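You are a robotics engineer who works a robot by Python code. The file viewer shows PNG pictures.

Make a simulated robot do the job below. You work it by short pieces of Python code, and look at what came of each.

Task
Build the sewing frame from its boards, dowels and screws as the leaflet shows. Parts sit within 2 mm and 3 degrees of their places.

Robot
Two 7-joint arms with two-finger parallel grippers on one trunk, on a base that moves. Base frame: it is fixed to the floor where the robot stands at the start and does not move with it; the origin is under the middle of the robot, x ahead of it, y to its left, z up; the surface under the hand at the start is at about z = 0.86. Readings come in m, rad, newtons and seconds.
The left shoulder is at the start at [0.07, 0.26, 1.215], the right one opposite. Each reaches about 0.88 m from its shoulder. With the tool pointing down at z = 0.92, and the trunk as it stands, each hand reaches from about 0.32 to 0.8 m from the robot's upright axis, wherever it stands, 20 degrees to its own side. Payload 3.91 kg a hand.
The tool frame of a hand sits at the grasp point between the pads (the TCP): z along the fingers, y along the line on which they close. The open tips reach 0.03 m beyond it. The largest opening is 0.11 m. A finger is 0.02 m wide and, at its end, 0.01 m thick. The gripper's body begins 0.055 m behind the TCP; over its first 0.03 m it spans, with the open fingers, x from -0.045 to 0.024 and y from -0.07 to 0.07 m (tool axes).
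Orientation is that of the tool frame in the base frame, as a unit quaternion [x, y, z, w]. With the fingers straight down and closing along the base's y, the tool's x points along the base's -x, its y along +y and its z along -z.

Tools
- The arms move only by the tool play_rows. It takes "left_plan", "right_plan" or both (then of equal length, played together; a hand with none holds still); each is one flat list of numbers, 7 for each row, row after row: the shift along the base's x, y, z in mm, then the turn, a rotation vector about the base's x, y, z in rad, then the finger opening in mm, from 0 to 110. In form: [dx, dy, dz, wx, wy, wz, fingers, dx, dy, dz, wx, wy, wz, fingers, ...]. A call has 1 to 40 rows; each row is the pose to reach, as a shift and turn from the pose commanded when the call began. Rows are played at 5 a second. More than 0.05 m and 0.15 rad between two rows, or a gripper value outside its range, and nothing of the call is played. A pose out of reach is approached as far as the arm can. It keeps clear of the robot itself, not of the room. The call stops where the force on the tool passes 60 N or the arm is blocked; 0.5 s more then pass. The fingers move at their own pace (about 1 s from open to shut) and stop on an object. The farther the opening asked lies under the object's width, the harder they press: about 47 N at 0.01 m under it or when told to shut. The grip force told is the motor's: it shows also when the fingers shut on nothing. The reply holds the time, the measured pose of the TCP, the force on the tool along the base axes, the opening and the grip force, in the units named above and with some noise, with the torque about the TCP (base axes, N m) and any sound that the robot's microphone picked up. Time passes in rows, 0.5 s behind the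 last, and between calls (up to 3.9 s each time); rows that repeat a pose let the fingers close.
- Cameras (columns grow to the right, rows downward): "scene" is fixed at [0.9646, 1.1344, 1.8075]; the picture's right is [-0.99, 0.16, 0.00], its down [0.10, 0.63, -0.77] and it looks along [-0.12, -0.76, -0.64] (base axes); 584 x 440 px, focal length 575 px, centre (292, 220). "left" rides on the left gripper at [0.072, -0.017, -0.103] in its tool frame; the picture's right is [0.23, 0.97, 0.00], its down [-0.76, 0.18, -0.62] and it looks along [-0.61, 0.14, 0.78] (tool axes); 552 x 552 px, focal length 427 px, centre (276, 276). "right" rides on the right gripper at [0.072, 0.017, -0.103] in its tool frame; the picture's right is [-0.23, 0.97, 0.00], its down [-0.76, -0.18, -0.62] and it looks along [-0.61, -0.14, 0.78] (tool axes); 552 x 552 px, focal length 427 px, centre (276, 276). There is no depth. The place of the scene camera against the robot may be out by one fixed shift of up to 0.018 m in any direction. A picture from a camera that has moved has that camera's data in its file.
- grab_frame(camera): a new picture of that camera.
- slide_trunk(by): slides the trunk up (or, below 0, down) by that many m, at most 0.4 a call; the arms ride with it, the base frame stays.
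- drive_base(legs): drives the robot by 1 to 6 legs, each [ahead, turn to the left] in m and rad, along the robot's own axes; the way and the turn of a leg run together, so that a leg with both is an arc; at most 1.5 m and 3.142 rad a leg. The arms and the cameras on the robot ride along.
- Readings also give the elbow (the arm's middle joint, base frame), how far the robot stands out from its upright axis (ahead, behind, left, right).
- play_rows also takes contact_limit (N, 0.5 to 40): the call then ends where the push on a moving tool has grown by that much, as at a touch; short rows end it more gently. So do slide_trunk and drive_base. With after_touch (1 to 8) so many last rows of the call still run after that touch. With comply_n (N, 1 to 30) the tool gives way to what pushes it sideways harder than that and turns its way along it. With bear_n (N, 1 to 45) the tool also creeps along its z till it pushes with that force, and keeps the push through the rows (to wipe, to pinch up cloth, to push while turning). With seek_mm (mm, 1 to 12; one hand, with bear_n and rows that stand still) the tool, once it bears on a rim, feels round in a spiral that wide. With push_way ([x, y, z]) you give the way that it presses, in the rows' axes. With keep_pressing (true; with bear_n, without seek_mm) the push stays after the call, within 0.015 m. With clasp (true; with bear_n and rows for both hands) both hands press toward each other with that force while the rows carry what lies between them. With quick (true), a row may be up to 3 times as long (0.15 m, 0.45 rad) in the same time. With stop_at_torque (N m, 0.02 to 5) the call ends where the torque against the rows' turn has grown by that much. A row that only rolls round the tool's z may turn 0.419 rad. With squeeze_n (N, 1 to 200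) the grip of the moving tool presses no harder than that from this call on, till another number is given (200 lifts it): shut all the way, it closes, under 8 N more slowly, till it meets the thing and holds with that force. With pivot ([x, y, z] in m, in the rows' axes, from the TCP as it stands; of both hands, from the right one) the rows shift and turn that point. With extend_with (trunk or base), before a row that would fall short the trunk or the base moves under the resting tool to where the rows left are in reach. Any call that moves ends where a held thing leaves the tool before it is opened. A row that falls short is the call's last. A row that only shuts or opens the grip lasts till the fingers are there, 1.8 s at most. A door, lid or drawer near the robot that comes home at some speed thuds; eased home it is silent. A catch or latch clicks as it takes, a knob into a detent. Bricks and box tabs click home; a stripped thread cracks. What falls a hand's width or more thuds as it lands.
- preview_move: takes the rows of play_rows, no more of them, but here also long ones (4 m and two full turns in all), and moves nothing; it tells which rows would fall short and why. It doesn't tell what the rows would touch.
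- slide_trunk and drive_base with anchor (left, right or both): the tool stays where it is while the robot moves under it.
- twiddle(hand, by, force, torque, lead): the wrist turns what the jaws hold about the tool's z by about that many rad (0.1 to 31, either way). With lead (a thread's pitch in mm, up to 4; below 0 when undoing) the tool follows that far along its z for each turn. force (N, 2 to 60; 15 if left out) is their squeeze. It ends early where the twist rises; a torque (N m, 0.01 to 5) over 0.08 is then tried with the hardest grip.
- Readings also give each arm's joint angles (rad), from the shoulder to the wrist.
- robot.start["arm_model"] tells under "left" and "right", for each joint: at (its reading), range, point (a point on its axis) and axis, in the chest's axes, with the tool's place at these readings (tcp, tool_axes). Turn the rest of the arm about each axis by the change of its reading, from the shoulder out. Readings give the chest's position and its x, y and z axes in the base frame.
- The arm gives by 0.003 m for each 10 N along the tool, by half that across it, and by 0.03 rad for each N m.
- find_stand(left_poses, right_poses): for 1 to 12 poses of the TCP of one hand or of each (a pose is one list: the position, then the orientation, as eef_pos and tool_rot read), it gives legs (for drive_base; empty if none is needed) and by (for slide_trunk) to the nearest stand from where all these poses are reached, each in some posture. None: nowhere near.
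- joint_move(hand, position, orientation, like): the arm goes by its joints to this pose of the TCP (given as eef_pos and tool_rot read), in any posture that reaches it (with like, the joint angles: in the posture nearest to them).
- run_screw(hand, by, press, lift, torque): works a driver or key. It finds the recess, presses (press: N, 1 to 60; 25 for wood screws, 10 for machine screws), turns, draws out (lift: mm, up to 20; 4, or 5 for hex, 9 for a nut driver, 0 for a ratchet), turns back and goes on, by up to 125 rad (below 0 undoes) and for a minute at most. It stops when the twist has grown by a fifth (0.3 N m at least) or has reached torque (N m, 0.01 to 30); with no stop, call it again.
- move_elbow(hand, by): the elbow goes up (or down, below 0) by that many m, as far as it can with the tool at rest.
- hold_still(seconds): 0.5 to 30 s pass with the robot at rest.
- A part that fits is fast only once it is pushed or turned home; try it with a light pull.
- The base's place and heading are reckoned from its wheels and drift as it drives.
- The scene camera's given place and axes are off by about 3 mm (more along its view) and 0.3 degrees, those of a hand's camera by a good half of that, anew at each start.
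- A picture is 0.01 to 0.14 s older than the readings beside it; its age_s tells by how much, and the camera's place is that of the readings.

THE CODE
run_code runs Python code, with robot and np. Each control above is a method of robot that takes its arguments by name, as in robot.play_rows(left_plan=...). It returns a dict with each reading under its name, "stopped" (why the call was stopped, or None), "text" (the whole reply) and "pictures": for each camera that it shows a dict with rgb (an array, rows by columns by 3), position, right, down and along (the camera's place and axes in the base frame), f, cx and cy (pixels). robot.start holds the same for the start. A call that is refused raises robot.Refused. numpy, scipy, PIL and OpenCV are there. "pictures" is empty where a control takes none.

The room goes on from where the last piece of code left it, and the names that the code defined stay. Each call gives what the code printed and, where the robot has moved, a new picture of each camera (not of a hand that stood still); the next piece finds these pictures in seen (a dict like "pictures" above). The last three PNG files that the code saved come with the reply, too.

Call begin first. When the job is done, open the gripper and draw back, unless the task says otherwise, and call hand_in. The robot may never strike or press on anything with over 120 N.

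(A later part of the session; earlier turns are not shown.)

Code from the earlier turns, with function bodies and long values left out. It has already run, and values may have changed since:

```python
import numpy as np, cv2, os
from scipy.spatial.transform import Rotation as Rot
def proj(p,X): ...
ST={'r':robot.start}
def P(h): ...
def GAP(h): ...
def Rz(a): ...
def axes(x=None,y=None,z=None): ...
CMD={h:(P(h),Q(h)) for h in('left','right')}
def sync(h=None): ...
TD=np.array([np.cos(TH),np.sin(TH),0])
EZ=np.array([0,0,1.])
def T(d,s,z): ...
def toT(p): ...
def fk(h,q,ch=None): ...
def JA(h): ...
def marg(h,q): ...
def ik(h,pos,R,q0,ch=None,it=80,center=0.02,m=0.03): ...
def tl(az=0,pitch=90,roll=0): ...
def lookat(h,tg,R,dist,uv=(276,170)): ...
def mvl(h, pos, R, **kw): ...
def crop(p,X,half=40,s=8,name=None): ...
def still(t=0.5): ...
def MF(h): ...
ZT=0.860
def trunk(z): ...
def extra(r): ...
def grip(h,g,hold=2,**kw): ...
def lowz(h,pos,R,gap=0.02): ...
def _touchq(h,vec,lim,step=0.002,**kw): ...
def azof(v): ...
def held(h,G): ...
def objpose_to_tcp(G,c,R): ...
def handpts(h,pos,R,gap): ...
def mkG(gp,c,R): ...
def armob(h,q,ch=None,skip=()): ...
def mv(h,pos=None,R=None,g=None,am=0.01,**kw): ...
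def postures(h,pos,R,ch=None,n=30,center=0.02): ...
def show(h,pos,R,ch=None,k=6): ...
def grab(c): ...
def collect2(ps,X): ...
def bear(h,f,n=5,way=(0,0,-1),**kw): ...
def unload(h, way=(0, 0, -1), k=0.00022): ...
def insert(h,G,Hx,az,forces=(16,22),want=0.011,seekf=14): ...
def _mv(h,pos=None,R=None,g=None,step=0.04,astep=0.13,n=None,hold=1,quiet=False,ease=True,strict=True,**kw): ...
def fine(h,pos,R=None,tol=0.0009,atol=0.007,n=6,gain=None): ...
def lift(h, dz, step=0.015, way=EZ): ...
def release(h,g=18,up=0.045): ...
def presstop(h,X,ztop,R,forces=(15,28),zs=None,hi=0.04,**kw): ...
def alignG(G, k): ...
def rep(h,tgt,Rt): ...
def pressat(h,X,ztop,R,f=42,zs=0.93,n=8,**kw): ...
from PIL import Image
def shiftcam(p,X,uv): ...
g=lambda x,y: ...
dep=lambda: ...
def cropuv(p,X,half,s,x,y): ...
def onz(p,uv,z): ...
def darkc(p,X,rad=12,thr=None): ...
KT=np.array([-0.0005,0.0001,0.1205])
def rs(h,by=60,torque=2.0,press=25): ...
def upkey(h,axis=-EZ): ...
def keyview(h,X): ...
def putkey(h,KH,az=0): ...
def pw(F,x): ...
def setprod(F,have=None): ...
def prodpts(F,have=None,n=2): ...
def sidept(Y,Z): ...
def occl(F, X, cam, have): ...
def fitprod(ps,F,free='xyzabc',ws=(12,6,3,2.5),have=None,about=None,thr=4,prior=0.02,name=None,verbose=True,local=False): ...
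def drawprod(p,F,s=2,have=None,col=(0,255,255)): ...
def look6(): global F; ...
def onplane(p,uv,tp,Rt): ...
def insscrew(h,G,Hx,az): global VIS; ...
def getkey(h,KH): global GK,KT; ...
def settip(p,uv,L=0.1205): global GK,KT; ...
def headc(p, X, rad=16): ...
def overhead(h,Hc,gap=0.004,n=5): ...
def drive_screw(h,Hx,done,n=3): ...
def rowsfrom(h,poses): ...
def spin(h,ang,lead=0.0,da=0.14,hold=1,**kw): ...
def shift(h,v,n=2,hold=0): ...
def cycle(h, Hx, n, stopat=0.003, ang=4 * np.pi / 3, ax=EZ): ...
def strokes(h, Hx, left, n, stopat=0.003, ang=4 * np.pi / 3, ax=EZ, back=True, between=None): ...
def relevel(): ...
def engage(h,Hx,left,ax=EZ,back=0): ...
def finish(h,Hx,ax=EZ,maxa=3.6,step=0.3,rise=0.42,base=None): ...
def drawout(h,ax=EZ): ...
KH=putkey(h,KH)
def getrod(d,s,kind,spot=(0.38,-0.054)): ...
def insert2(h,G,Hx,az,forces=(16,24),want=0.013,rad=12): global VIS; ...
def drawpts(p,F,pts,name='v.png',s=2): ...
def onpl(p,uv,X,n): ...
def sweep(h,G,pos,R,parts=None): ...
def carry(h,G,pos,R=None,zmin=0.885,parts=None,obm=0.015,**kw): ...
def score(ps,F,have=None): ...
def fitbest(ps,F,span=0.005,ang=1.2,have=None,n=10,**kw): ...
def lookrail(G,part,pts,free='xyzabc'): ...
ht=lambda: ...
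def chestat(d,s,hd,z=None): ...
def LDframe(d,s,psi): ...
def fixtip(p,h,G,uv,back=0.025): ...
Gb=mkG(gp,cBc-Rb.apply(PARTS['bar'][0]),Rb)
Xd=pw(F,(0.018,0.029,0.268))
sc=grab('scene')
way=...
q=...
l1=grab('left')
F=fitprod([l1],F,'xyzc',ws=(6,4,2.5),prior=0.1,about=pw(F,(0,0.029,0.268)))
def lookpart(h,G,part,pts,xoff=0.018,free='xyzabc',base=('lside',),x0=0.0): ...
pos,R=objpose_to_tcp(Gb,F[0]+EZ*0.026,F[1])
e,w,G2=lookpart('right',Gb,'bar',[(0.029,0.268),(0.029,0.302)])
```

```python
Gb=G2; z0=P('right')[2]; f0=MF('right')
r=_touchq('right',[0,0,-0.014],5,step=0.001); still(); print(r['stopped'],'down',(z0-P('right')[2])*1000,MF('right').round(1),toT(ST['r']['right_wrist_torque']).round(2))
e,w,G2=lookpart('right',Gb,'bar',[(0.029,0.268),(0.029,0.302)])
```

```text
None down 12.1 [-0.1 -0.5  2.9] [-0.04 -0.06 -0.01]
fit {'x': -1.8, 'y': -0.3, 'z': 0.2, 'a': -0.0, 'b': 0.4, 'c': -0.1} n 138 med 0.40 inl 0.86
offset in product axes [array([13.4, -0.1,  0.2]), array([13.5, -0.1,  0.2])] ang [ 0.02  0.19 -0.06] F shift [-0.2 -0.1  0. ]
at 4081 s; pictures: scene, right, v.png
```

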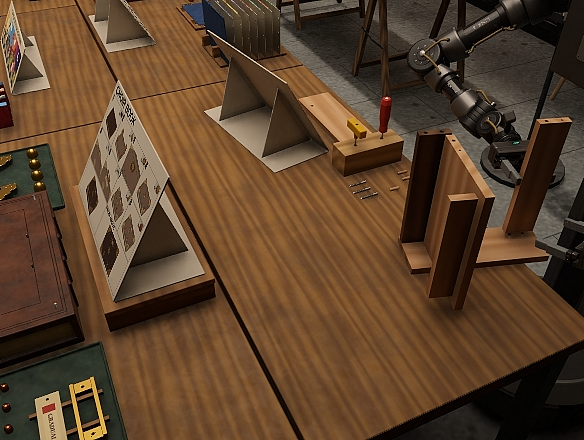

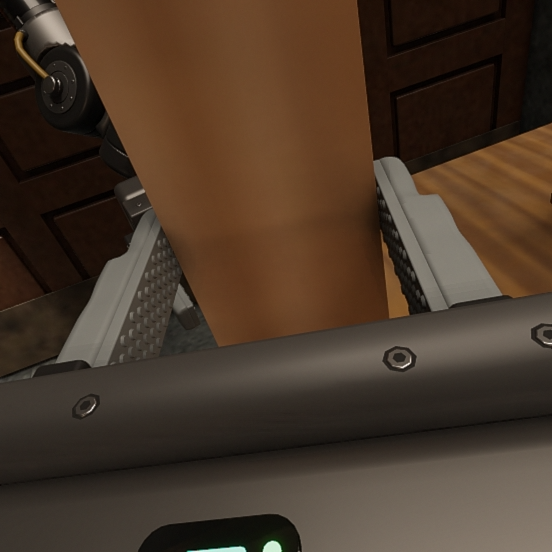

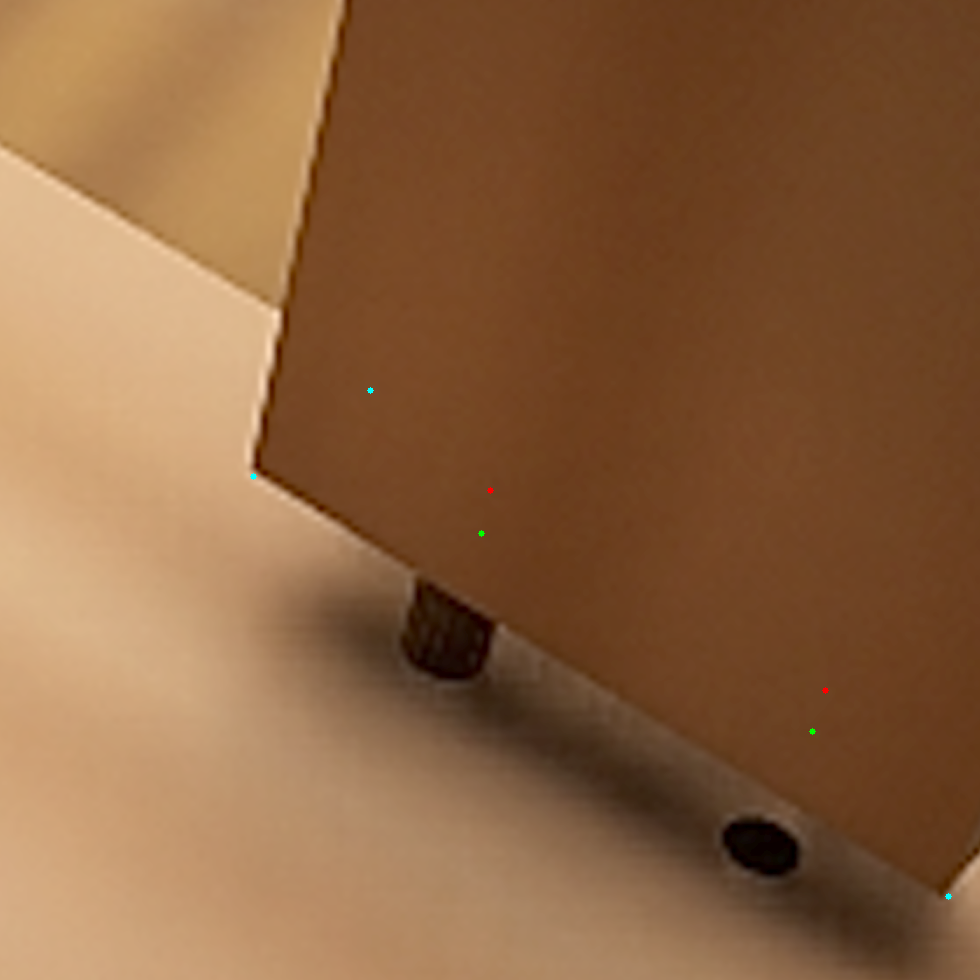

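```python
for f in (15,25):
    bear('right',f,n=8); print(f,'down %.1f'%((z0-P('right')[2])*1000),MF('right').round(1),toT(ST['r']['right_wrist_torque']).round(2),extra(ST['r']))
e,w,G2=lookpart('right',Gb,'bar',[(0.029,0.268),(0.029,0.302)])
```

```text
15 down 18.1 [ 0.1 -0.8  9. ] [-0.09 -0.05 -0.04] 
25 down 20.8 [ 0.5 -1.5 17.7] [ 0.06 -0.07 -0.14] 
fit {'x': -0.8, 'y': -0.2, 'z': 0.1, 'a': 0.1, 'b': 0.3, 'c': 0.8} n 141 med 0.29 inl 0.95
offset in product axes [array([ 5.6, -0.1,  0.2]), array([ 5.6, -0. ,  0.2])] ang [-0.08  0.06 -0.23] F shift [0.6 0.6 0. ]
at 4086 s; pictures: scene, right, v.png
```

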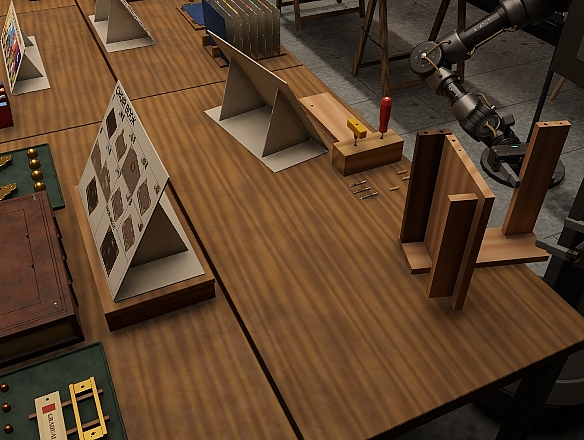

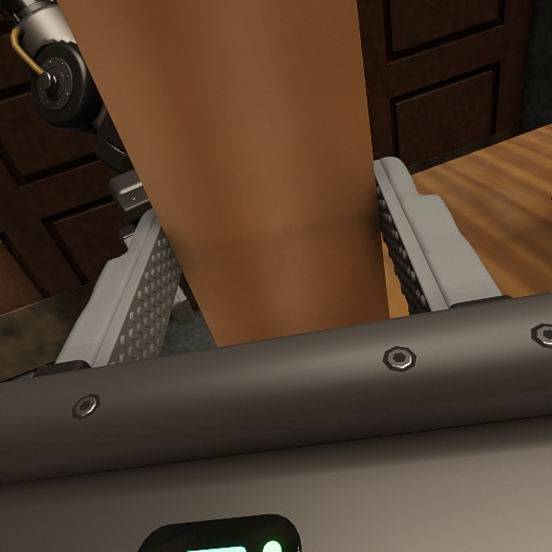

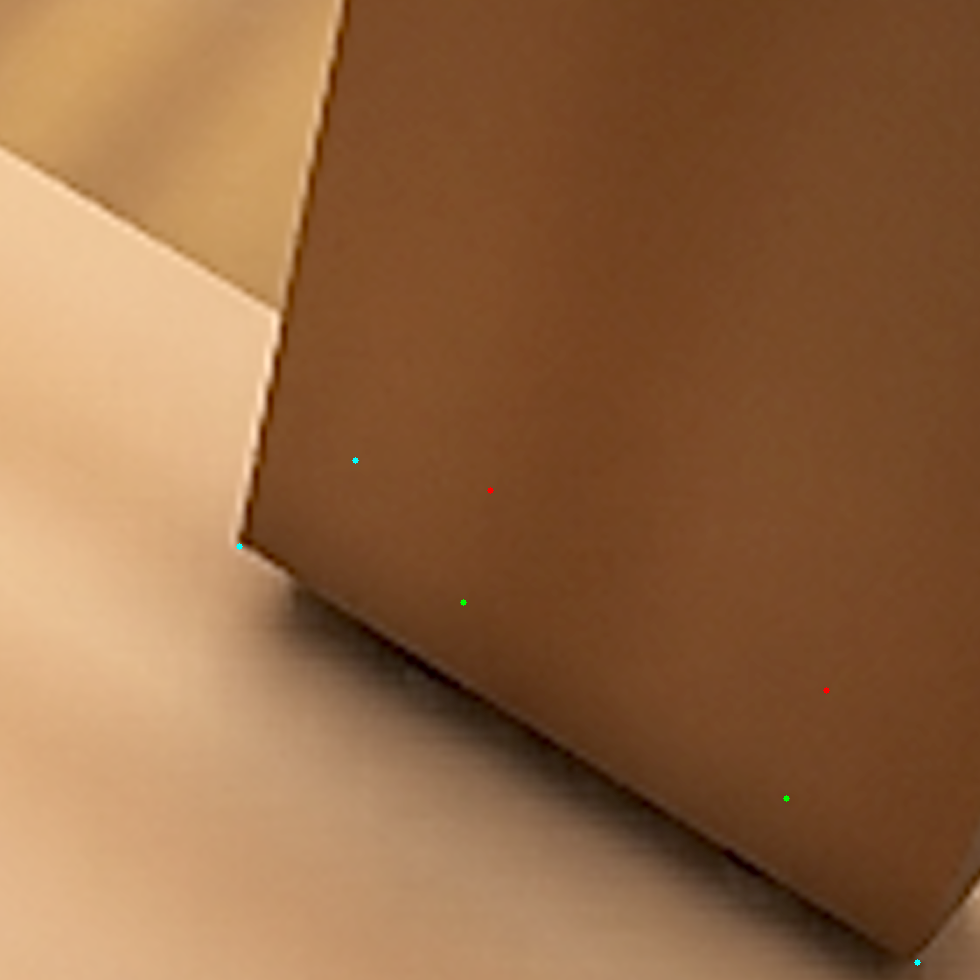

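```python
for f in (34,42):
    bear('right',f,n=8); print(f,'down %.1f'%((z0-P('right')[2])*1000),MF('right').round(1),toT(ST['r']['right_wrist_torque']).round(2),extra(ST['r']))
e,w,G2=lookpart('right',Gb,'bar',[(0.029,0.268),(0.029,0.302)])
```

```text
34 down 26.4 [ 0.8 -1.8 27.5] [ 0.37 -0.13 -0.15] 
42 down 29.3 [ 0.6 -2.5 36. ] [ 0.72 -0.19 -0.1 ] 
fit {'x': -4.9, 'y': -0.2, 'z': -0.1, 'a': 0.3, 'b': 0.2, 'c': 2.8} n 145 med 0.11 inl 0.97
offset in product axes [array([-6.6,  1. ,  0.2]), array([-6.7,  0.9,  0.2])] ang [ 0.17 -0.21 -0.2 ] F shift [0.4 0.4 0. ]
at 4090 s; pictures: scene, right, v.png
```

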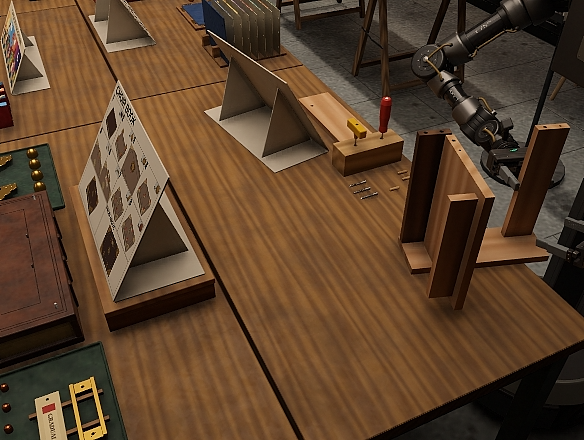

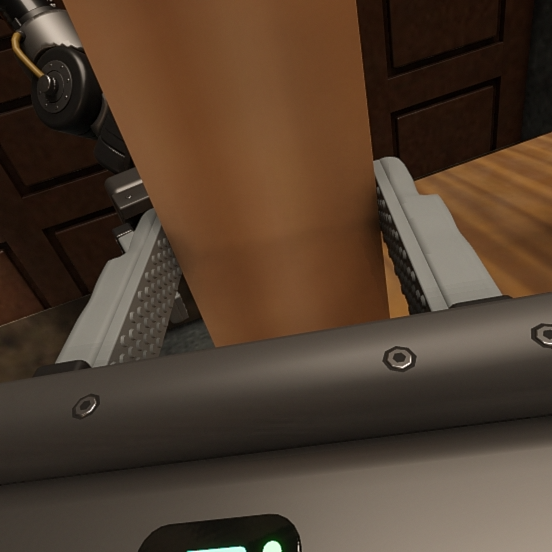

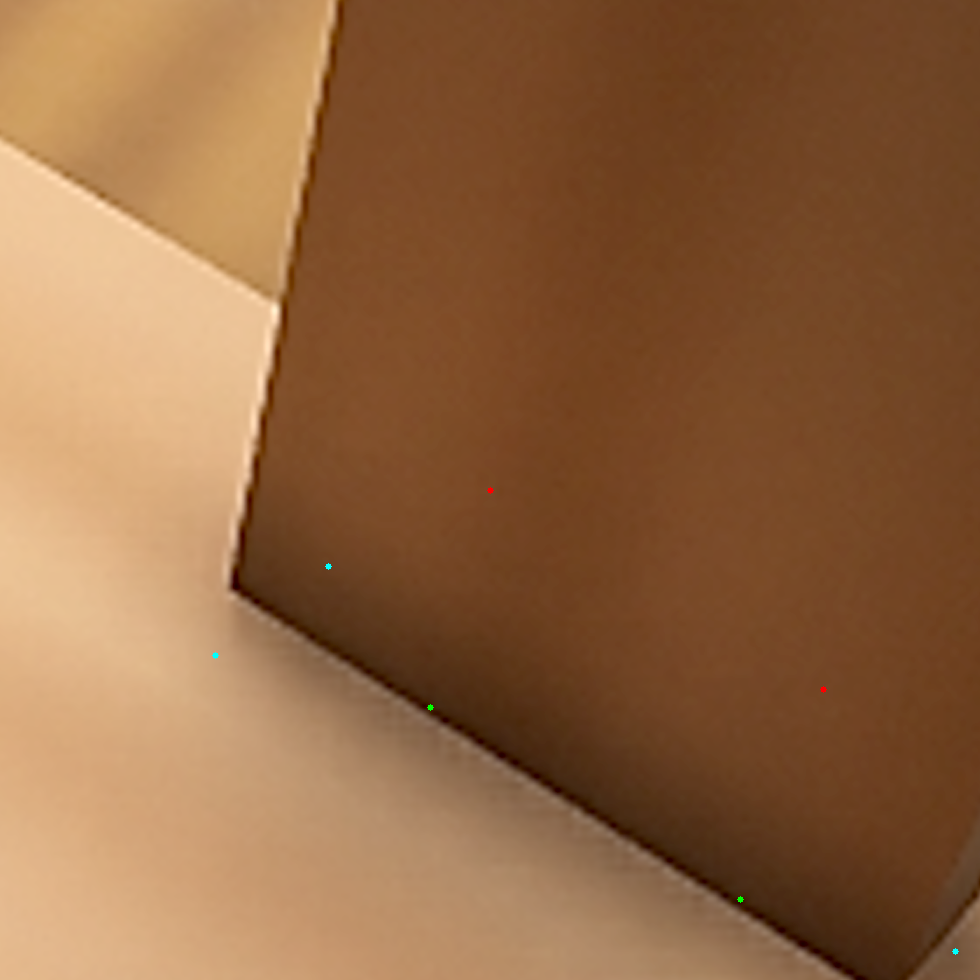

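```python
bear('right',6,n=6); print(MF('right').round(1),toT(ST['r']['right_wrist_torque']).round(2))
grip('right',100,hold=3); still(); sync(); print(MF('right').round(1))
Y=F[1].apply([0,1,0])
_mv('right',CMD['right'][0]-Y*0.06,step=0.02,quiet=True,hold=2)
HAVE=['bed','foot','lside','rail','bar']
l1=grab('left'); r1=grab('right')
F=fitprod([l1],F,'xyc',ws=(4,2.5),prior=0.1,about=pw(F,(0,0.029,0.268)),have=['lside','rail','bed']); setprod(F)
Fb=fitprod([l1,r1],F,'xyzabc',ws=(3,2.5),prior=0.1,about=pw(F,(0,0.029,0.268)),have=['bar'],local=True)
Image.fromarray(drawprod(l1,F)).save('v.png')
```

```text
[ 0.5  0.1 11.2] [ 0.52 -0.18 -0.1 ]
[ 0.1 -0.3 -0.3]
fit {'x': 0.9, 'y': 0.9, 'c': -0.1} n 126 med 0.19 inl 0.96
fit {'x': 0.8, 'y': 1.0, 'z': 0.2, 'a': -0.5, 'b': -0.1, 'c': -0.7} n 178 med 0.35 inl 0.93
at 4097 s; pictures: scene, right, v.png
```

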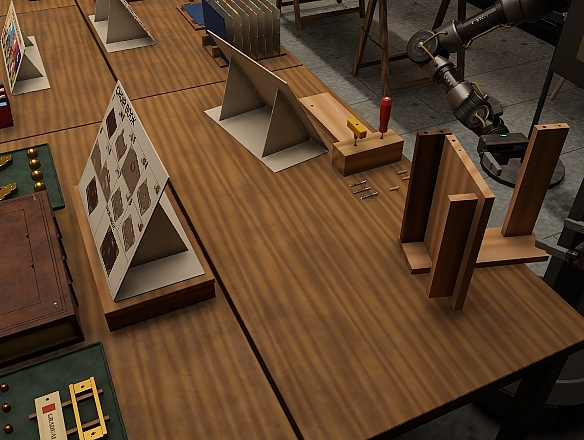

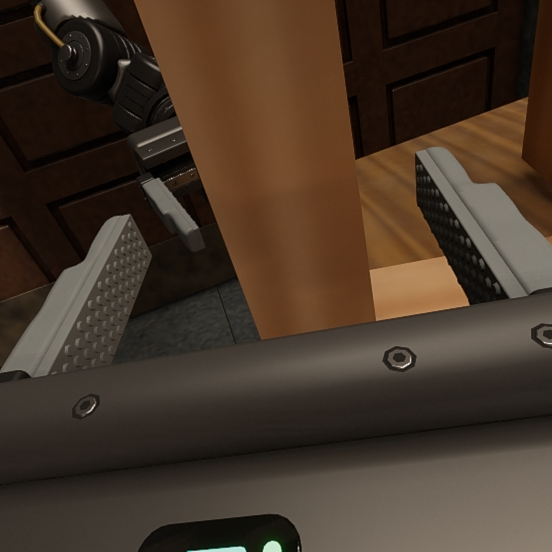

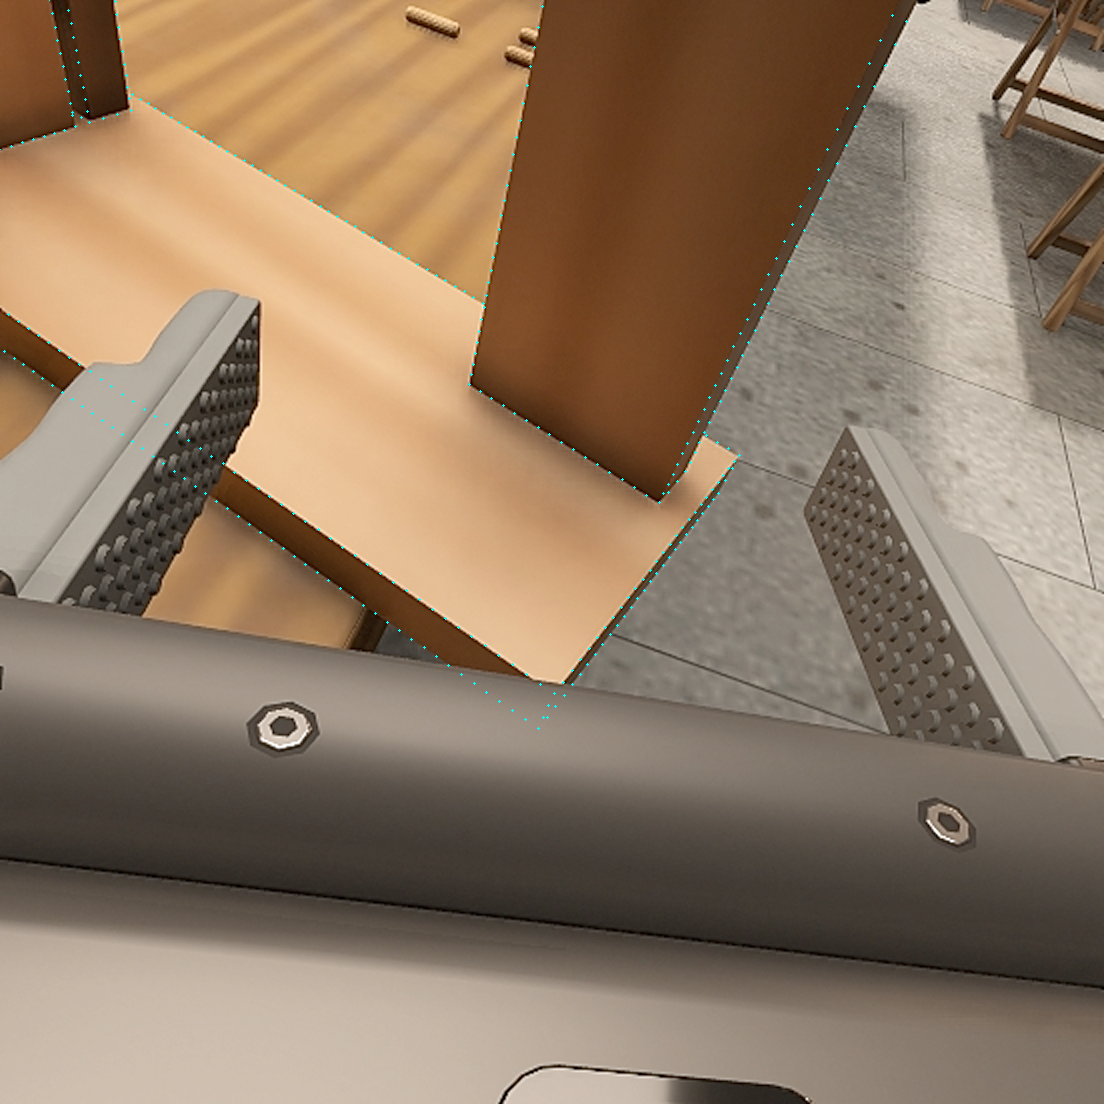

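```python
print(KT,KH,toT(KH))
```

```text
[-0.0021 -0.0003  0.1205] [ 0.5422 -0.1558  0.93  ] [ 0.4798 -0.2967  0.93  ]
at 4097 s; pictures: none, as the robot has not moved
```

```python
def UPframe(d,s,psi):
    # d,s: place of the top screw's hole on the left side's outer face; psi: azimuth of X
    x=Rz(psi).apply(TD); R=Rot.from_matrix(np.c_[x,np.cross(EZ,x),EZ]); o=T(d,s,0)-R.apply([-0.018,0.029,0]); o[2]=ZT; return (o,R)
def best(h,pos,R,ch):
    qs=postures(h,pos,R,ch,n=14)
    return (round(marg(h,qs[0]),2),qs[0].round(2).tolist()) if qs else None
for cz in (1.32,1.42):
  ch=chestat(-0.122,0.033,-0.009,cz)
  for d,s,psi in [(0.52,0.03,30),(0.52,0.03,45),(0.55,0.0,15),(0.50,0.0,40)]:
    Fu=UPframe(d,s,psi); X=Fu[1].apply([1,0,0]); Hh=pw(Fu,(-0.018,0.029,0.302))
    print(cz,d,s,psi)
    print('  R key far',best('right',Hh-X*0.16,tl(psi,0,180),ch)); print('  R key in ',best('right',Hh-X*0.118,tl(psi,0,180),ch))
    print('  L bar',best('left',pw(Fu,(0.09,0.04,0.285)),tl(psi-90,0,90),ch), best('left',pw(Fu,(0.09,0.04,0.285)),tl(psi-90,0,-90),ch))
    print('  L side',best('left',pw(Fu,(-0.009,0.088,0.308)),tl(psi+90,90),ch),best('left',pw(Fu,(-0.009,0.088,0.308)),tl(psi-90,90),ch))
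```

```text
1.32 0.52 0.03 30
  R key far (0.15, [0.19, 0.24, -0.46, 2.36, -0.14, -0.82, 0.41])
  R key in  (0.28, [0.76, 0.56, -1.33, 2.23, 0.67, -0.81, 0.48])
  L bar (0.71, [0.89, 0.31, -0.57, 1.19, -0.69, 0.18, 2.26]) (0.9, [1.19, 0.5, -1.43, 1.26, 0.05, 0.31, -0.32])
  L side (0.3, [2.03, -0.1, -2.24, 1.08, -1.14, 0.73, 1.71]) (0.3, [2.03, -0.1, -2.25, 1.09, -1.12, 0.74, -1.41])
1.32 0.52 0.03 45
  R key far (0.29, [0.32, 0.44, -0.26, 2.22, -0.64, -0.44, 0.9])
  R key in  (0.4, [0.39, 0.34, -0.3, 2.12, -0.64, -0.47, 0.83])
  L bar (0.66, [0.74, 0.37, -0.59, 1.53, -0.41, -0.15, 2.34]) (0.97, [1.12, 0.59, -1.42, 1.54, 0.16, -0.11, -0.37])
  L side (0.31, [2.03, -0.08, -2.19, 1.15, -1.15, 0.68, 2.02]) (0.31, [2.05, -0.09, -2.21, 1.16, -1.12, 0.7, -1.1])
1.32 0.55 0.0 15
  R key far (0.2, [0.28, 0.1, -0.86, 2.32, 0.86, -0.82, -0.38])
  R key in  (0.34, [0.43, 0.17, -0.94, 2.18, 0.86, -0.83, -0.18])
  L bar (0.36, [1.3, 0.08, -1.28, 0.4, -0.38, 0.96, 2.51]) (0.47, [1.29, 0.12, -1.47, 0.5, -0.04, 0.94, -0.31])
  L side None None
1.32 0.5 0.0 40
  R key far (0.16, [0.49, 0.84, -0.88, 2.35, 0.09, -0.54, 0.86])
  R key in  (0.27, [0.29, 0.38, -0.28, 2.25, -0.57, -0.56, 0.82])
  L bar (0.66, [0.75, 0.33, -0.62, 1.51, -0.45, -0.12, 2.34]) (0.94, [1.12, 0.54, -1.42, 1.53, 0.13, -0.07, -0.38])
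  L side (0.28, [2.04, -0.12, -2.16, 1.18, -1.14, 0.68, 2.01]) (0.28, [2.05, -0.13, -2.18, 1.19, -1.11, 0.69, -1.11])
1.42 0.52 0.03 30
  R key far (0.36, [0.47, 0.6, -1.3, 2.15, 0.71, -0.5, 0.38])
  R key in  (0.48, [0.55, 0.54, -1.3, 2.03, 0.66, -0.51, 0.46])
  L bar (0.69, [0.89, 0.33, -0.92, 1.0, -0.36, 0.45, 2.31]) (0.8, [1.04, 0.4, -1.43, 1.03, 0.14, 0.48, -0.41])
  L side (0.32, [1.82, -0.07, -2.15, 1.06, -1.15, 0.5, 1.7]) (0.33, [1.82, -0.08, -2.17, 1.07, -1.13, 0.51, -1.43])
1.42 0.52 0.03 45
  R key far (0.49, [0.12, 0.35, -0.23, 2.03, -0.56, -0.23, 0.57])
  R key in  (0.58, [0.21, 0.28, -0.29, 1.93, -0.54, -0.25, 0.53])
  L bar (0.74, [0.65, 0.34, -0.67, 1.33, -0.28, 0.06, 2.21]) (0.91, [0.95, 0.5, -1.41, 1.33, 0.27, 0.06, -0.48])
  L side (0.31, [1.82, -0.06, -2.11, 1.13, -1.16, 0.46, 2.01]) (0.34, [1.83, -0.06, -2.14, 1.14, -1.13, 0.47, -1.11])
1.42 0.55 0.0 15
  R key far (0.41, [0.23, 0.28, -1.02, 2.1, 0.82, -0.53, -0.05])
  R key in  (0.54, [0.35, 0.28, -1.06, 1.98, 0.81, -0.55, 0.07])
  L bar None None
  L side (0.04, [1.77, -0.31, -2.53, 0.65, -0.96, 0.89, 1.42]) (0.03, [1.78, -0.3, -2.54, 0.67, -0.95, 0.89, -1.7])
1.42 0.5 0.0 40
  R key far (0.37, [0.63, 0.87, -1.44, 2.14, 0.56, -0.29, 0.71])
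  R key in  (0.46, [0.69, 0.77, -1.42, 2.05, 0.51, -0.32, 0.75])
  L bar (0.71, [0.67, 0.3, -0.69, 1.32, -0.33, 0.08, 2.2]) (0.86, [1.08, 0.46, -1.68, 1.31, 0.42, 0.07, -0.34])
  L side (0.3, [1.83, -0.1, -2.1, 1.16, -1.15, 0.45, 1.99]) (0.29, [1.84, -0.11, -2.12, 1.17, -1.13, 0.47, -1.13])
at 4097 s; pictures: none, as the robot has not moved
```

```python
def tipF(F0,deg):
    # F0 lies on its left side; tip by deg about the side's lower outer edge
    pv=pw(F0,(-0.018,0,0)); dR=Rot.from_rotvec(F0[1].apply([0,1,0])*np.radians(deg)); return (pv+dR.apply(F0[0]-pv),dR*F0[1])
FU=UPframe(0.53,0.02,40); FU_LD=tipF(FU,-90); print('LD of FU',toT(FU_LD[0]),azof(FU_LD[1].apply([0,1,0])))
psi=azof(F[1].apply([0,1,0]))-90
for cz in (1.32,1.42):
  ch=chestat(-0.122,0.033,-0.009,cz)
  for ro in (90,-90):
    pos=pw(F,(-0.009,0.088,0.308)); R=tl(psi,0,ro); Gs=mkG((pos,R),*F)
    print('chest',cz,'roll',ro)
    for q0 in postures('left',pos,R,ch,n=16)[:3]:
        q=q0; out=[]
        qq,e=ik('left',pos-R.apply([0,0,0.075]),R,q,ch,center=0.005); out.append(('pre',round(e,3),round(marg('left',qq),2)))
        for Fx in [tipF(F,a) for a in (15,30,45,59)]+[tipF(FU_LD,a) for a in (59,75,90)]:
            p_,R_=objpose_to_tcp(Gs,*Fx); q,e=ik('left',p_,R_,q,ch,center=0.005,it=120); out.append((round(e,3),round(marg('left',q),2)))
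        print('  ',q0.round(2),toT(fk('left',q0,ch)[2][3]).round(2),out,q.round(2))
```

```text
LD of FU [ 0.5486 -0.0022  0.878 ] 130.0
chest 1.32 roll 90
   [-0.36  0.37 -0.69  1.82  0.53  0.21  1.73] [-0.16  0.41  0.98] [('pre', np.float64(0.0), 0.63), (np.float64(0.0), 0.26), (np.float64(0.0), 0.03), (np.float64(0.0), 0.08), (np.float64(0.066), 0.03), (np.float64(0.15), 0.03), (np.float64(0.133), 0.03), (np.float64(0.078), 0.03)] [ 1.47 -0.37 -0.36  0.26  1.13 -1.98  1.57]
   [-0.2   0.49 -1.02  1.8   0.84  0.15  1.84] [-0.11  0.45  0.98] [('pre', np.float64(0.0), 0.6), (np.float64(0.0), 0.26), (np.float64(0.001), 0.03), (np.float64(0.0), 0.08), (np.float64(0.066), 0.03), (np.float64(0.15), 0.03), (np.float64(0.133), 0.03), (np.float64(0.078), 0.03)] [ 1.47 -0.37 -0.36  0.26  1.13 -1.98  1.57]
   [-0.48  0.18 -0.35  1.84  0.14  0.24  1.59] [-0.2   0.35  0.97] [('pre', np.float64(0.0), 0.51), (np.float64(0.0), 0.26), (np.float64(0.001), 0.03), (np.float64(0.0), 0.08), (np.float64(0.066), 0.03), (np.float64(0.15), 0.03), (np.float64(0.133), 0.03), (np.float64(0.078), 0.03)] [ 1.47 -0.37 -0.36  0.26  1.13 -1.98  1.57]
chest 1.32 roll -90
   [-0.33  0.4  -0.77  1.82  0.6   0.2  -1.39] [-0.15  0.42  0.98] [('pre', np.float64(0.0), 0.64), (np.float64(0.0), 0.26), (np.float64(0.001), 0.03), (np.float64(0.0), 0.08), (np.float64(0.066), 0.03), (np.float64(0.152), 0.03), (np.float64(0.132), 0.03), (np.float64(0.078), 0.03)] [ 1.47 -0.37 -0.36  0.26  1.13 -1.98 -1.57]
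   [-0.19  0.5  -1.04  1.8   0.86  0.14 -1.3 ] [-0.1   0.45  0.98] [('pre', np.float64(0.0), 0.58), (np.float64(0.0), 0.26), (np.float64(0.001), 0.03), (np.float64(0.0), 0.08), (np.float64(0.066), 0.03), (np.float64(0.152), 0.03), (np.float64(0.132), 0.03), (np.float64(0.078), 0.03)] [ 1.47 -0.37 -0.36  0.26  1.13 -1.98 -1.57]
chest 1.42 roll 90
   [-0.19  0.32 -0.93  1.33  0.79  0.43  2.02] [-0.1   0.39  1.06] [('pre', np.float64(0.0), 0.66), (np.float64(0.0), 0.62), (np.float64(0.0), 0.29), (np.float64(0.0), 0.23), (np.float64(0.0), 0.08), (np.float64(0.081), 0.03), (np.float64(0.075), 0.03), (np.float64(0.058), 0.03)] [ 0.92 -0.28 -0.33  1.08  0.23 -1.98  2.49]
   [-0.31  0.22 -0.58  1.39  0.41  0.52  1.79] [-0.14  0.36  1.06] [('pre', np.float64(0.0), 0.66), (np.float64(0.0), 0.6), (np.float64(0.0), 0.29), (np.float64(0.0), 0.23), (np.float64(0.0), 0.1), (np.float64(0.081), 0.03), (np.float64(0.075), 0.03), (np.float64(0.058), 0.03)] [ 0.92 -0.28 -0.33  1.08  0.23 -1.98  2.49]
chest 1.42 roll -90
   [-0.26  0.27 -0.72  1.37  0.58  0.49 -1.25] [-0.13  0.37  1.06] [('pre', np.float64(0.0), 0.72), (np.float64(0.0), 0.61), (np.float64(0.0), 0.29), (np.float64(0.0), 0.23), (np.float64(0.0), 0.1), (np.float64(0.081), 0.03), (np.float64(0.078), 0.03), (np.float64(0.058), 0.03)] [ 0.92 -0.28 -0.33  1.08  0.24 -1.98 -0.66]
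   [-0.16  0.34 -1.    1.32  0.86  0.4  -1.08] [-0.09  0.39  1.06] [('pre', np.float64(0.0), 0.59), (np.float64(0.0), 0.62), (np.float64(0.0), 0.3), (np.float64(0.0), 0.24), (np.float64(0.0), 0.09), (np.float64(0.082), 0.03), (np.float64(0.078), 0.03), (np.float64(0.058), 0.03)] [ 0.91 -0.29 -0.31  1.09  0.19 -1.98 -0.62]
at 4097 s; pictures: none, as the robot has not moved
```

```python
def family(h,pos,R,ch,q0=None,n=14):
    # postures along the self-motion, found by pushing along the null space
    qs=[q0] if q0 is not None else postures(h,pos,R,ch,n=n)[:2]; out=[]
    for qa in qs:
        for sg in (1,-1):
            q=qa.copy(); prev=None
            for i in range(40):
                p0,R0=fk(h,q,ch)[:2]; J=np.zeros((6,7))
                for j in range(7):
                    d=np.zeros(7); d[j]=1e-4; p1,R1=fk(h,q+d,ch)[:2]
                    dR=(R1*R0.inv()).as_rotvec() if hasattr(R1,'inv') else Rot.from_matrix(R1@R0.T).as_rotvec()
                    J[:,j]=np.r_[p1-p0,dR]/1e-4
                v=np.linalg.svd(J)[2][-1]; v=v*np.sign(v@prev) if prev is not None else v*sg*np.sign(v[2]+1e-9); prev=v
                q2,e=ik(h,pos,R,q+v*0.2,ch,center=0.0,it=15,m=0.0)
                if e>0.002 or marg(h,q2)<0.02 or np.linalg.norm(q2-q)<0.05: break
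                q=q2; out.append(q)
    return out
def famsum(h,pos,R,ch,q0=None):
    fs=family(h,pos,R,ch,q0)
    if not fs: return 'none'
    ez=np.array([toT(fk(h,q,ch)[2][3])[2] for q in fs]); mg=np.array([marg(h,q) for q in fs]); i=mg.argmax(); ok=mg>0.1
    return 'best %.2f %s elbow z %.2f'%(mg[i],fs[i].round(2),ez[i])+(' ok z %.2f..%.2f'%(ez[ok].min(),ez[ok].max()) if ok.any() else '')
ch=chestat(-0.122,0.033,-0.009,1.42)
pos=pw(F,(-0.009,0.088,0.308)); R=tl(psi,0,-90); Gs=mkG((pos,R),*F)
def shiftF(F0,v): return (F0[0]+np.array(v),F0[1])
Xh=Rz(psi).apply(TD)
path=[('0',F)]+[(str(a),shiftF(tipF(F,a),-Xh*pl)) for a,pl in ((20,0.02),(40,0.04),(59,0.05))]
for ps_ in (10,25,40):
    FL=tipF(UPframe(0.52,0.03,ps_),-90); path+=[('%d/%d'%(ps_,a),tipF(FL,a)) for a in (59,75,90)]
for n,Fx in path:
    p_,R_=objpose_to_tcp(Gs,*Fx); print(n,toT(p_).round(2),famsum('left',p_,R_,ch))
```

```text
0 [0.26 0.2  0.87] best 0.71 [-0.21  0.31 -0.87  1.34  0.74  0.44 -1.16] elbow z 1.06 ok z 1.06..1.06
20 [0.26 0.2  0.97] best 0.47 [-0.04  0.61 -1.25  2.05  0.97 -0.41 -1.38] elbow z 1.09 ok z 1.08..1.11
40 [0.29 0.19 1.07] best 0.13 [-0.3  -0.23 -0.11  2.39  0.01 -1.27 -1.9 ] elbow z 1.06 ok z 1.04..1.06
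59 [0.36 0.17 1.13] best 0.26 [ 1.85  0.3  -2.21  2.25 -0.97 -0.66  1.56] elbow z 1.50 ok z 1.42..1.55
10/59 [0.36 0.06 1.13] best 0.16 [ 1.95 -0.25 -2.26  1.97 -1.09 -0.33  2.35] elbow z 1.53 ok z 1.49..1.53
10/75 [0.44 0.08 1.16] best 0.38 [ 1.93 -0.03 -2.17  1.62 -1.01  0.07  1.81] elbow z 1.54 ok z 1.47..1.57
10/90 [0.52 0.09 1.17] best 0.25 [ 1.84 -0.13 -2.32  0.97 -1.03  0.64  1.36] elbow z 1.50 ok z 1.46..1.51
25/59 [0.36 0.02 1.13] best 0.04 [ 1.78 -0.31 -2.05  1.72 -1.43 -0.22  2.48] elbow z 1.48
25/75 [0.43 0.05 1.16] best 0.27 [ 1.94 -0.13 -2.19  1.55 -1.05  0.15  2.1 ] elbow z 1.54 ok z 1.50..1.57
25/90 [0.5  0.09 1.17] best 0.30 [ 1.85 -0.1  -2.27  1.07 -1.03  0.58  1.67] elbow z 1.51 ok z 1.47..1.52
40/59 [ 0.37 -0.02  1.13] none
40/75 [0.43 0.03 1.16] best 0.16 [ 1.93 -0.24 -2.2   1.43 -1.09  0.26  2.34] elbow z 1.53 ok z 1.49..1.55
40/90 [0.49 0.08 1.17] best 0.32 [ 1.86 -0.08 -2.23  1.15 -1.04  0.54  1.99] elbow z 1.51 ok z 1.47..1.53
at 4097 s; pictures: none, as the robot has not moved
```

```python
def sidegrip(F0,ang=55,tip=(0.066,0.285),X=-0.009):
    a=np.radians(ang); z=np.array([0,-np.sin(a),-np.cos(a)]); x=np.array([0,-np.cos(a),np.sin(a)])
    return pw(F0,np.array([X,tip[0],tip[1]])-z*0.03),F0[1]*axes(z=z,x=x)
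for cz in (1.32,1.42):
  ch=chestat(-0.122,0.033,-0.009,cz)
  for ang in (55,):
    Gs=mkG(sidegrip(F,ang),*F); print('chest',cz,'ang',ang)
    path=[('0',F)]+[(str(a),shiftF(tipF(F,a),-Xh*pl)) for a,pl in ((20,0.0),(40,0.0),(59,0.0))]
    FL=tipF(FU,-90); path+=[('40/%d'%a,tipF(FL,a)) for a in (59,75,90)]
    q=None
    for n,Fx in path:
        p_,R_=objpose_to_tcp(Gs,*Fx)
        if q is None: q=postures('left',p_,R_,ch,n=12)[0]
        q,e=ik('left',p_,R_,q,ch,center=0.005,it=100)
        print(n,toT(p_).round(2),q.round(2),round(e,3),round(marg('left',q),2),toT(fk('left',q,ch)[2][3]).round(2))
p_,R_=sidegrip(F); Y_=toT(handpts('left',p_,R_,0.05)); lowm=Y_[:,2]<0.868; print('edge margin',((0.303-0.033*Y_[lowm,1])-Y_[lowm,0]).min())
```

```text
chest 1.32 ang 55
0 [0.26 0.2  0.87] [ 0.15  0.81 -1.    1.62 -0.11  0.65  2.05] 0.0 0.89 [0.01 0.55 1.05]
20 [0.28 0.19 0.97] [ 0.23  0.95 -0.82  2.01 -0.34  0.23  2.54] 0.0 0.46 [0.02 0.59 1.09]
40 [0.34 0.18 1.06] [ 0.35  0.47 -0.04  1.99 -1.44  0.01  2.97] 0.026 0.03 [0.09 0.46 1.01]
59 [0.41 0.16 1.12] [ 0.91  0.52 -0.53  1.36 -1.44  0.27  2.97] 0.117 0.03 [0.23 0.47 1.14]
40/59 [ 0.38 -0.03  1.12] [ 0.77  0.11 -1.26  2.14  0.62 -1.53  2.82] 0.0 0.18 [0.22 0.31 1.05]
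40/75 [0.44 0.02 1.15] [ 0.56 -0.26 -0.55  2.04  0.98 -1.72  1.88] 0.0 0.14 [0.16 0.18 1.03]
40/90 [0.5  0.07 1.16] [ 0.72 -0.37 -0.13  1.8   1.07 -1.91  1.63] 0.0 0.03 [0.2  0.15 1.08]
chest 1.42 ang 55
0 [0.26 0.2  0.87] [ 0.18  0.6  -1.    1.15 -0.24  0.91  1.85] 0.0 1.0 [0.02 0.49 1.1 ]
20 [0.28 0.19 0.97] [ 0.13  0.77 -0.76  1.7  -0.46  0.39  2.29] 0.0 0.71 [0.01 0.54 1.14]
40 [0.34 0.18 1.06] [ 0.37  0.76 -0.63  1.86 -0.82  0.13  2.85] 0.0 0.15 [0.08 0.54 1.16]
59 [0.41 0.16 1.12] [ 0.68  0.45 -0.38  1.45 -1.44  0.05  2.97] 0.045 0.03 [0.19 0.45 1.17]
40/59 [ 0.38 -0.03  1.12] [ 0.25 -0.08 -0.9   2.    0.63 -1.15  2.24] 0.0 0.32 [0.06 0.24 1.06]
40/75 [0.44 0.02 1.15] [ 0.27 -0.37 -0.07  1.93 -0.74 -1.31  2.97] 0.021 0.03 [0.07 0.15 1.09]
40/90 [0.5  0.07 1.16] [ 0.46 -0.37  0.15  1.65 -0.74 -1.25  2.97] 0.101 0.03 [0.13 0.16 1.12]
edge margin 0.008700331313322929
at 4097 s; pictures: none, as the robot has not moved
```

```python
def sidegrip(F0,ang=55,tip=(0.066,0.285),X=-0.009,flip=-1):
    a=np.radians(ang); z=np.array([0,-np.sin(a),-np.cos(a)]); x=flip*np.array([0,-np.cos(a),np.sin(a)])
    return pw(F0,np.array([X,tip[0],tip[1]])-z*0.03),F0[1]*axes(z=z,x=x)
ch=chestat(-0.122,0.033,-0.009,1.42)
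for ang in (40,50):
    Gs=mkG(sidegrip(F,ang),*F); print('ang',ang)
    p_,R_=sidegrip(F,ang); Y_=toT(handpts('left',p_,R_,0.05)); lowm=Y_[:,2]<0.875; print('edge margin',((0.303-0.033*Y_[lowm,1])-Y_[lowm,0]).min())
    path=[('0',F)]+[(str(a),shiftF(tipF(F,a),-Xh*pl)) for a,pl in ((20,0.0),(40,0.0),(50,0),(59,0.0))]
    path+=[('10/59',tipF(tipF(UPframe(0.53,0.03,10),-90),59))]
    FL=tipF(FU,-90); path+=[('40/%d'%a,tipF(FL,a)) for a in (59,75,90)]
    for n,Fx in path:
        p_,R_=objpose_to_tcp(Gs,*Fx); print(n,toT(p_).round(2),famsum('left',p_,R_,ch))
```

```text
ang 40
edge margin 0.016829312481341063
0 [0.26 0.19 0.87] best 1.02 [ 0.1   0.61 -1.19  1.27  0.37  0.72 -1.  ] elbow z 1.10 ok z 1.05..1.11
20 [0.28 0.19 0.97] best 0.67 [-0.21  0.43 -0.13  1.85 -0.79  0.01 -1.07] elbow z 1.08 ok z 1.04..1.23
40 [0.33 0.17 1.07] best 0.45 [ 0.19  0.59 -0.32  2.06 -1.02 -0.31 -0.25] elbow z 1.11 ok z 1.08..1.36
50 [0.37 0.16 1.1 ] best 0.50 [ 0.62  0.74 -0.74  2.01 -0.96 -0.24  0.16] elbow z 1.19 ok z 1.13..1.42
59 [0.41 0.15 1.13] best 0.63 [ 1.11  0.78 -1.27  1.88 -0.81 -0.06  0.44] elbow z 1.30 ok z 1.20..1.46
10/59 [0.37 0.06 1.13] best 0.40 [ 0.91  0.47 -1.08  2.11 -1.06 -0.83  0.97] elbow z 1.22 ok z 1.17..1.48
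40/59 [ 0.38 -0.03  1.13] best 0.41 [ 0.71  0.09 -1.23  1.95  0.06 -1.6   0.19] elbow z 1.14 ok z 1.11..1.20
40/75 [0.44 0.02 1.16] best 0.58 [ 1.71  0.18 -1.97  1.87 -0.79 -0.62  2.16] elbow z 1.46 ok z 1.10..1.56
40/90 [0.5  0.07 1.17] best 0.72 [ 1.63  0.4  -1.84  1.66 -0.66 -0.23  1.9 ] elbow z 1.43 ok z 1.16..1.52
ang 50
edge margin -0.00437797924943778
0 [0.26 0.2  0.87] best 1.04 [ 0.25  0.64 -1.37  1.19  0.37  0.83 -0.91] elbow z 1.11 ok z 1.06..1.11
20 [0.28 0.19 0.97] best 0.77 [-0.04  0.63 -0.41  1.74 -0.68  0.24 -0.97] elbow z 1.11 ok z 1.05..1.24
40 [0.33 0.18 1.06] best 0.58 [ 0.31  0.73 -0.54  1.93 -0.86 -0.01 -0.27] elbow z 1.15 ok z 1.09..1.36
50 [0.37 0.17 1.1 ] best 0.63 [ 0.67  0.79 -0.86  1.89 -0.83  0.03  0.07] elbow z 1.21 ok z 1.14..1.41
59 [0.41 0.16 1.13] best 0.74 [ 1.08  0.79 -1.29  1.77 -0.71  0.18  0.34] elbow z 1.29 ok z 1.18..1.44
10/59 [0.37 0.06 1.13] best 0.44 [ 0.61  0.45 -0.73  2.08 -0.99 -0.68  0.58] elbow z 1.15 ok z 1.10..1.44
40/59 [ 0.38 -0.03  1.13] best 0.54 [ 1.05  0.17 -1.43  1.97 -0.92 -1.35  1.47] elbow z 1.23 ok z 1.07..1.48
40/75 [0.44 0.02 1.16] best 0.59 [ 1.2   0.37 -1.38  1.92 -0.86 -0.88  1.6 ] elbow z 1.29 ok z 1.15..1.52
40/90 [0.5  0.07 1.16] best 0.78 [ 1.36  0.51 -1.53  1.73 -0.65 -0.39  1.64] elbow z 1.35 ok z 1.18..1.50
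at 4097 s; pictures: none, as the robot has not moved
```

```python
mvl('right',T(0.24,-0.08,1.06),tl(70,10),quiet=True); print(JA('right').round(2))
mv('left',T(0.21,0.29,0.97),tl(-60,10),quiet=True)
trunk(1.42); print(ST['r']['chest position'],toT(P('left')),toT(P('right')))
pg,Rg=sidegrip(F,42); zt=Rg.apply([0,0,1])
mvl('left',pg-zt*0.11+EZ*0.09,Rg,g=50,quiet=True); print(JA('left').round(2))
mv('left',pg-zt*0.11,Rg,quiet=True,floor=0.7,hold=3); print(fine('left',pg-zt*0.11,Rg),JA('left').round(2))
l1=grab('left'); r1=grab('right')
F1=fitprod([l1,r1],F,'xyc',ws=(6,4,2.5),prior=0.1,about=pw(F,(0,0.05,0.3)),name='v.png')
```

```text
[ 1.07  1.03 -1.99  2.36  0.33 -0.09 -2.33]
[-0.1291, -0.0005, 1.4204] [0.2123 0.2937 1.0741] [ 0.2427 -0.0774  1.1594]
[ 0.39  0.98 -1.9   1.62  0.96  0.59 -0.75]
[ 0.3 -0.3 -0.5] [ 0.21  0.73 -1.72  1.11  1.09  0.77 -0.51]
fit {'x': 0.2, 'y': -0.8, 'c': -0.1} n 413 med 0.28 inl 0.76
at 4112 s; pictures: scene, right, left, v.png
```

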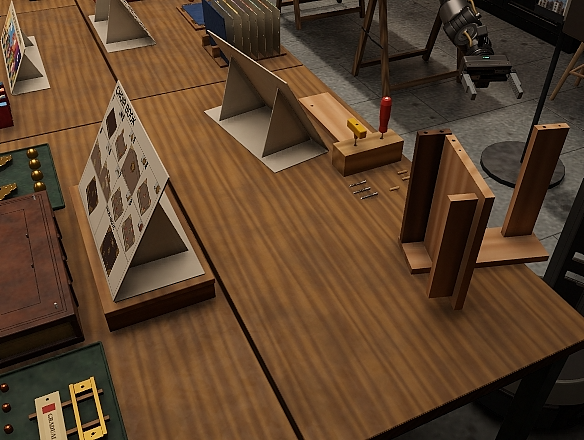

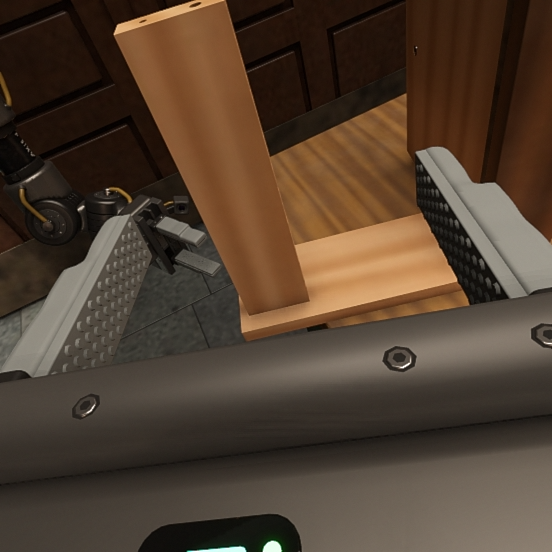

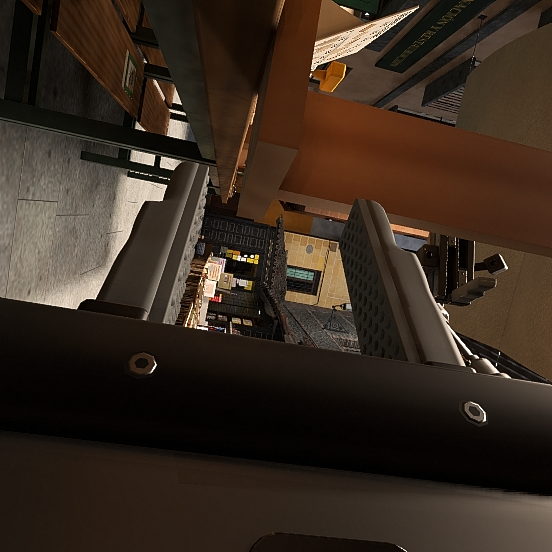

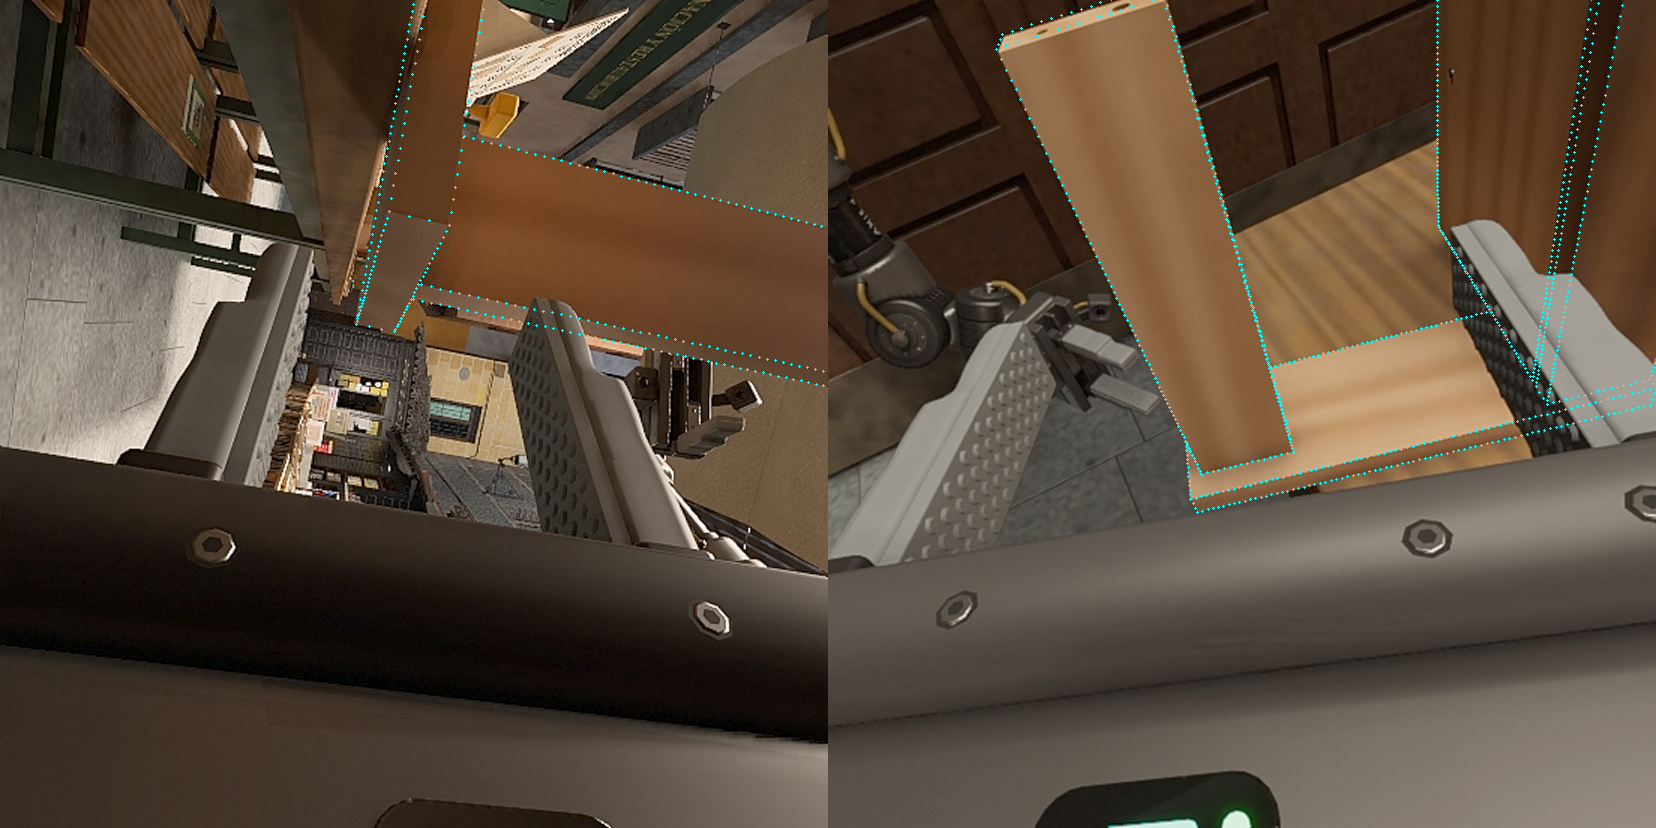

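```python
F=F1; setprod(F); pg,Rg=sidegrip(F,42); zt=Rg.apply([0,0,1])
r=_touchq('left',pg-CMD['left'][0],4,step=0.004); still(); print(r['stopped'],MF('left').round(1),(toT(P('left')-pg)*1000).round(1))
assert not r['stopped']
print(fine('left',pg,Rg,tol=0.0008,atol=0.005), MF('left').round(1))
l1=grab('left'); Image.fromarray(drawprod(l1,F)).save('v.png')
```

```text
None [ 0.  -0.2  0.2] [-1.3 -0.   0.1]
[ 1.6 -1.2 -1.4] [0.1 0.1 0. ]
at 4126 s; pictures: scene, left, v.png
```

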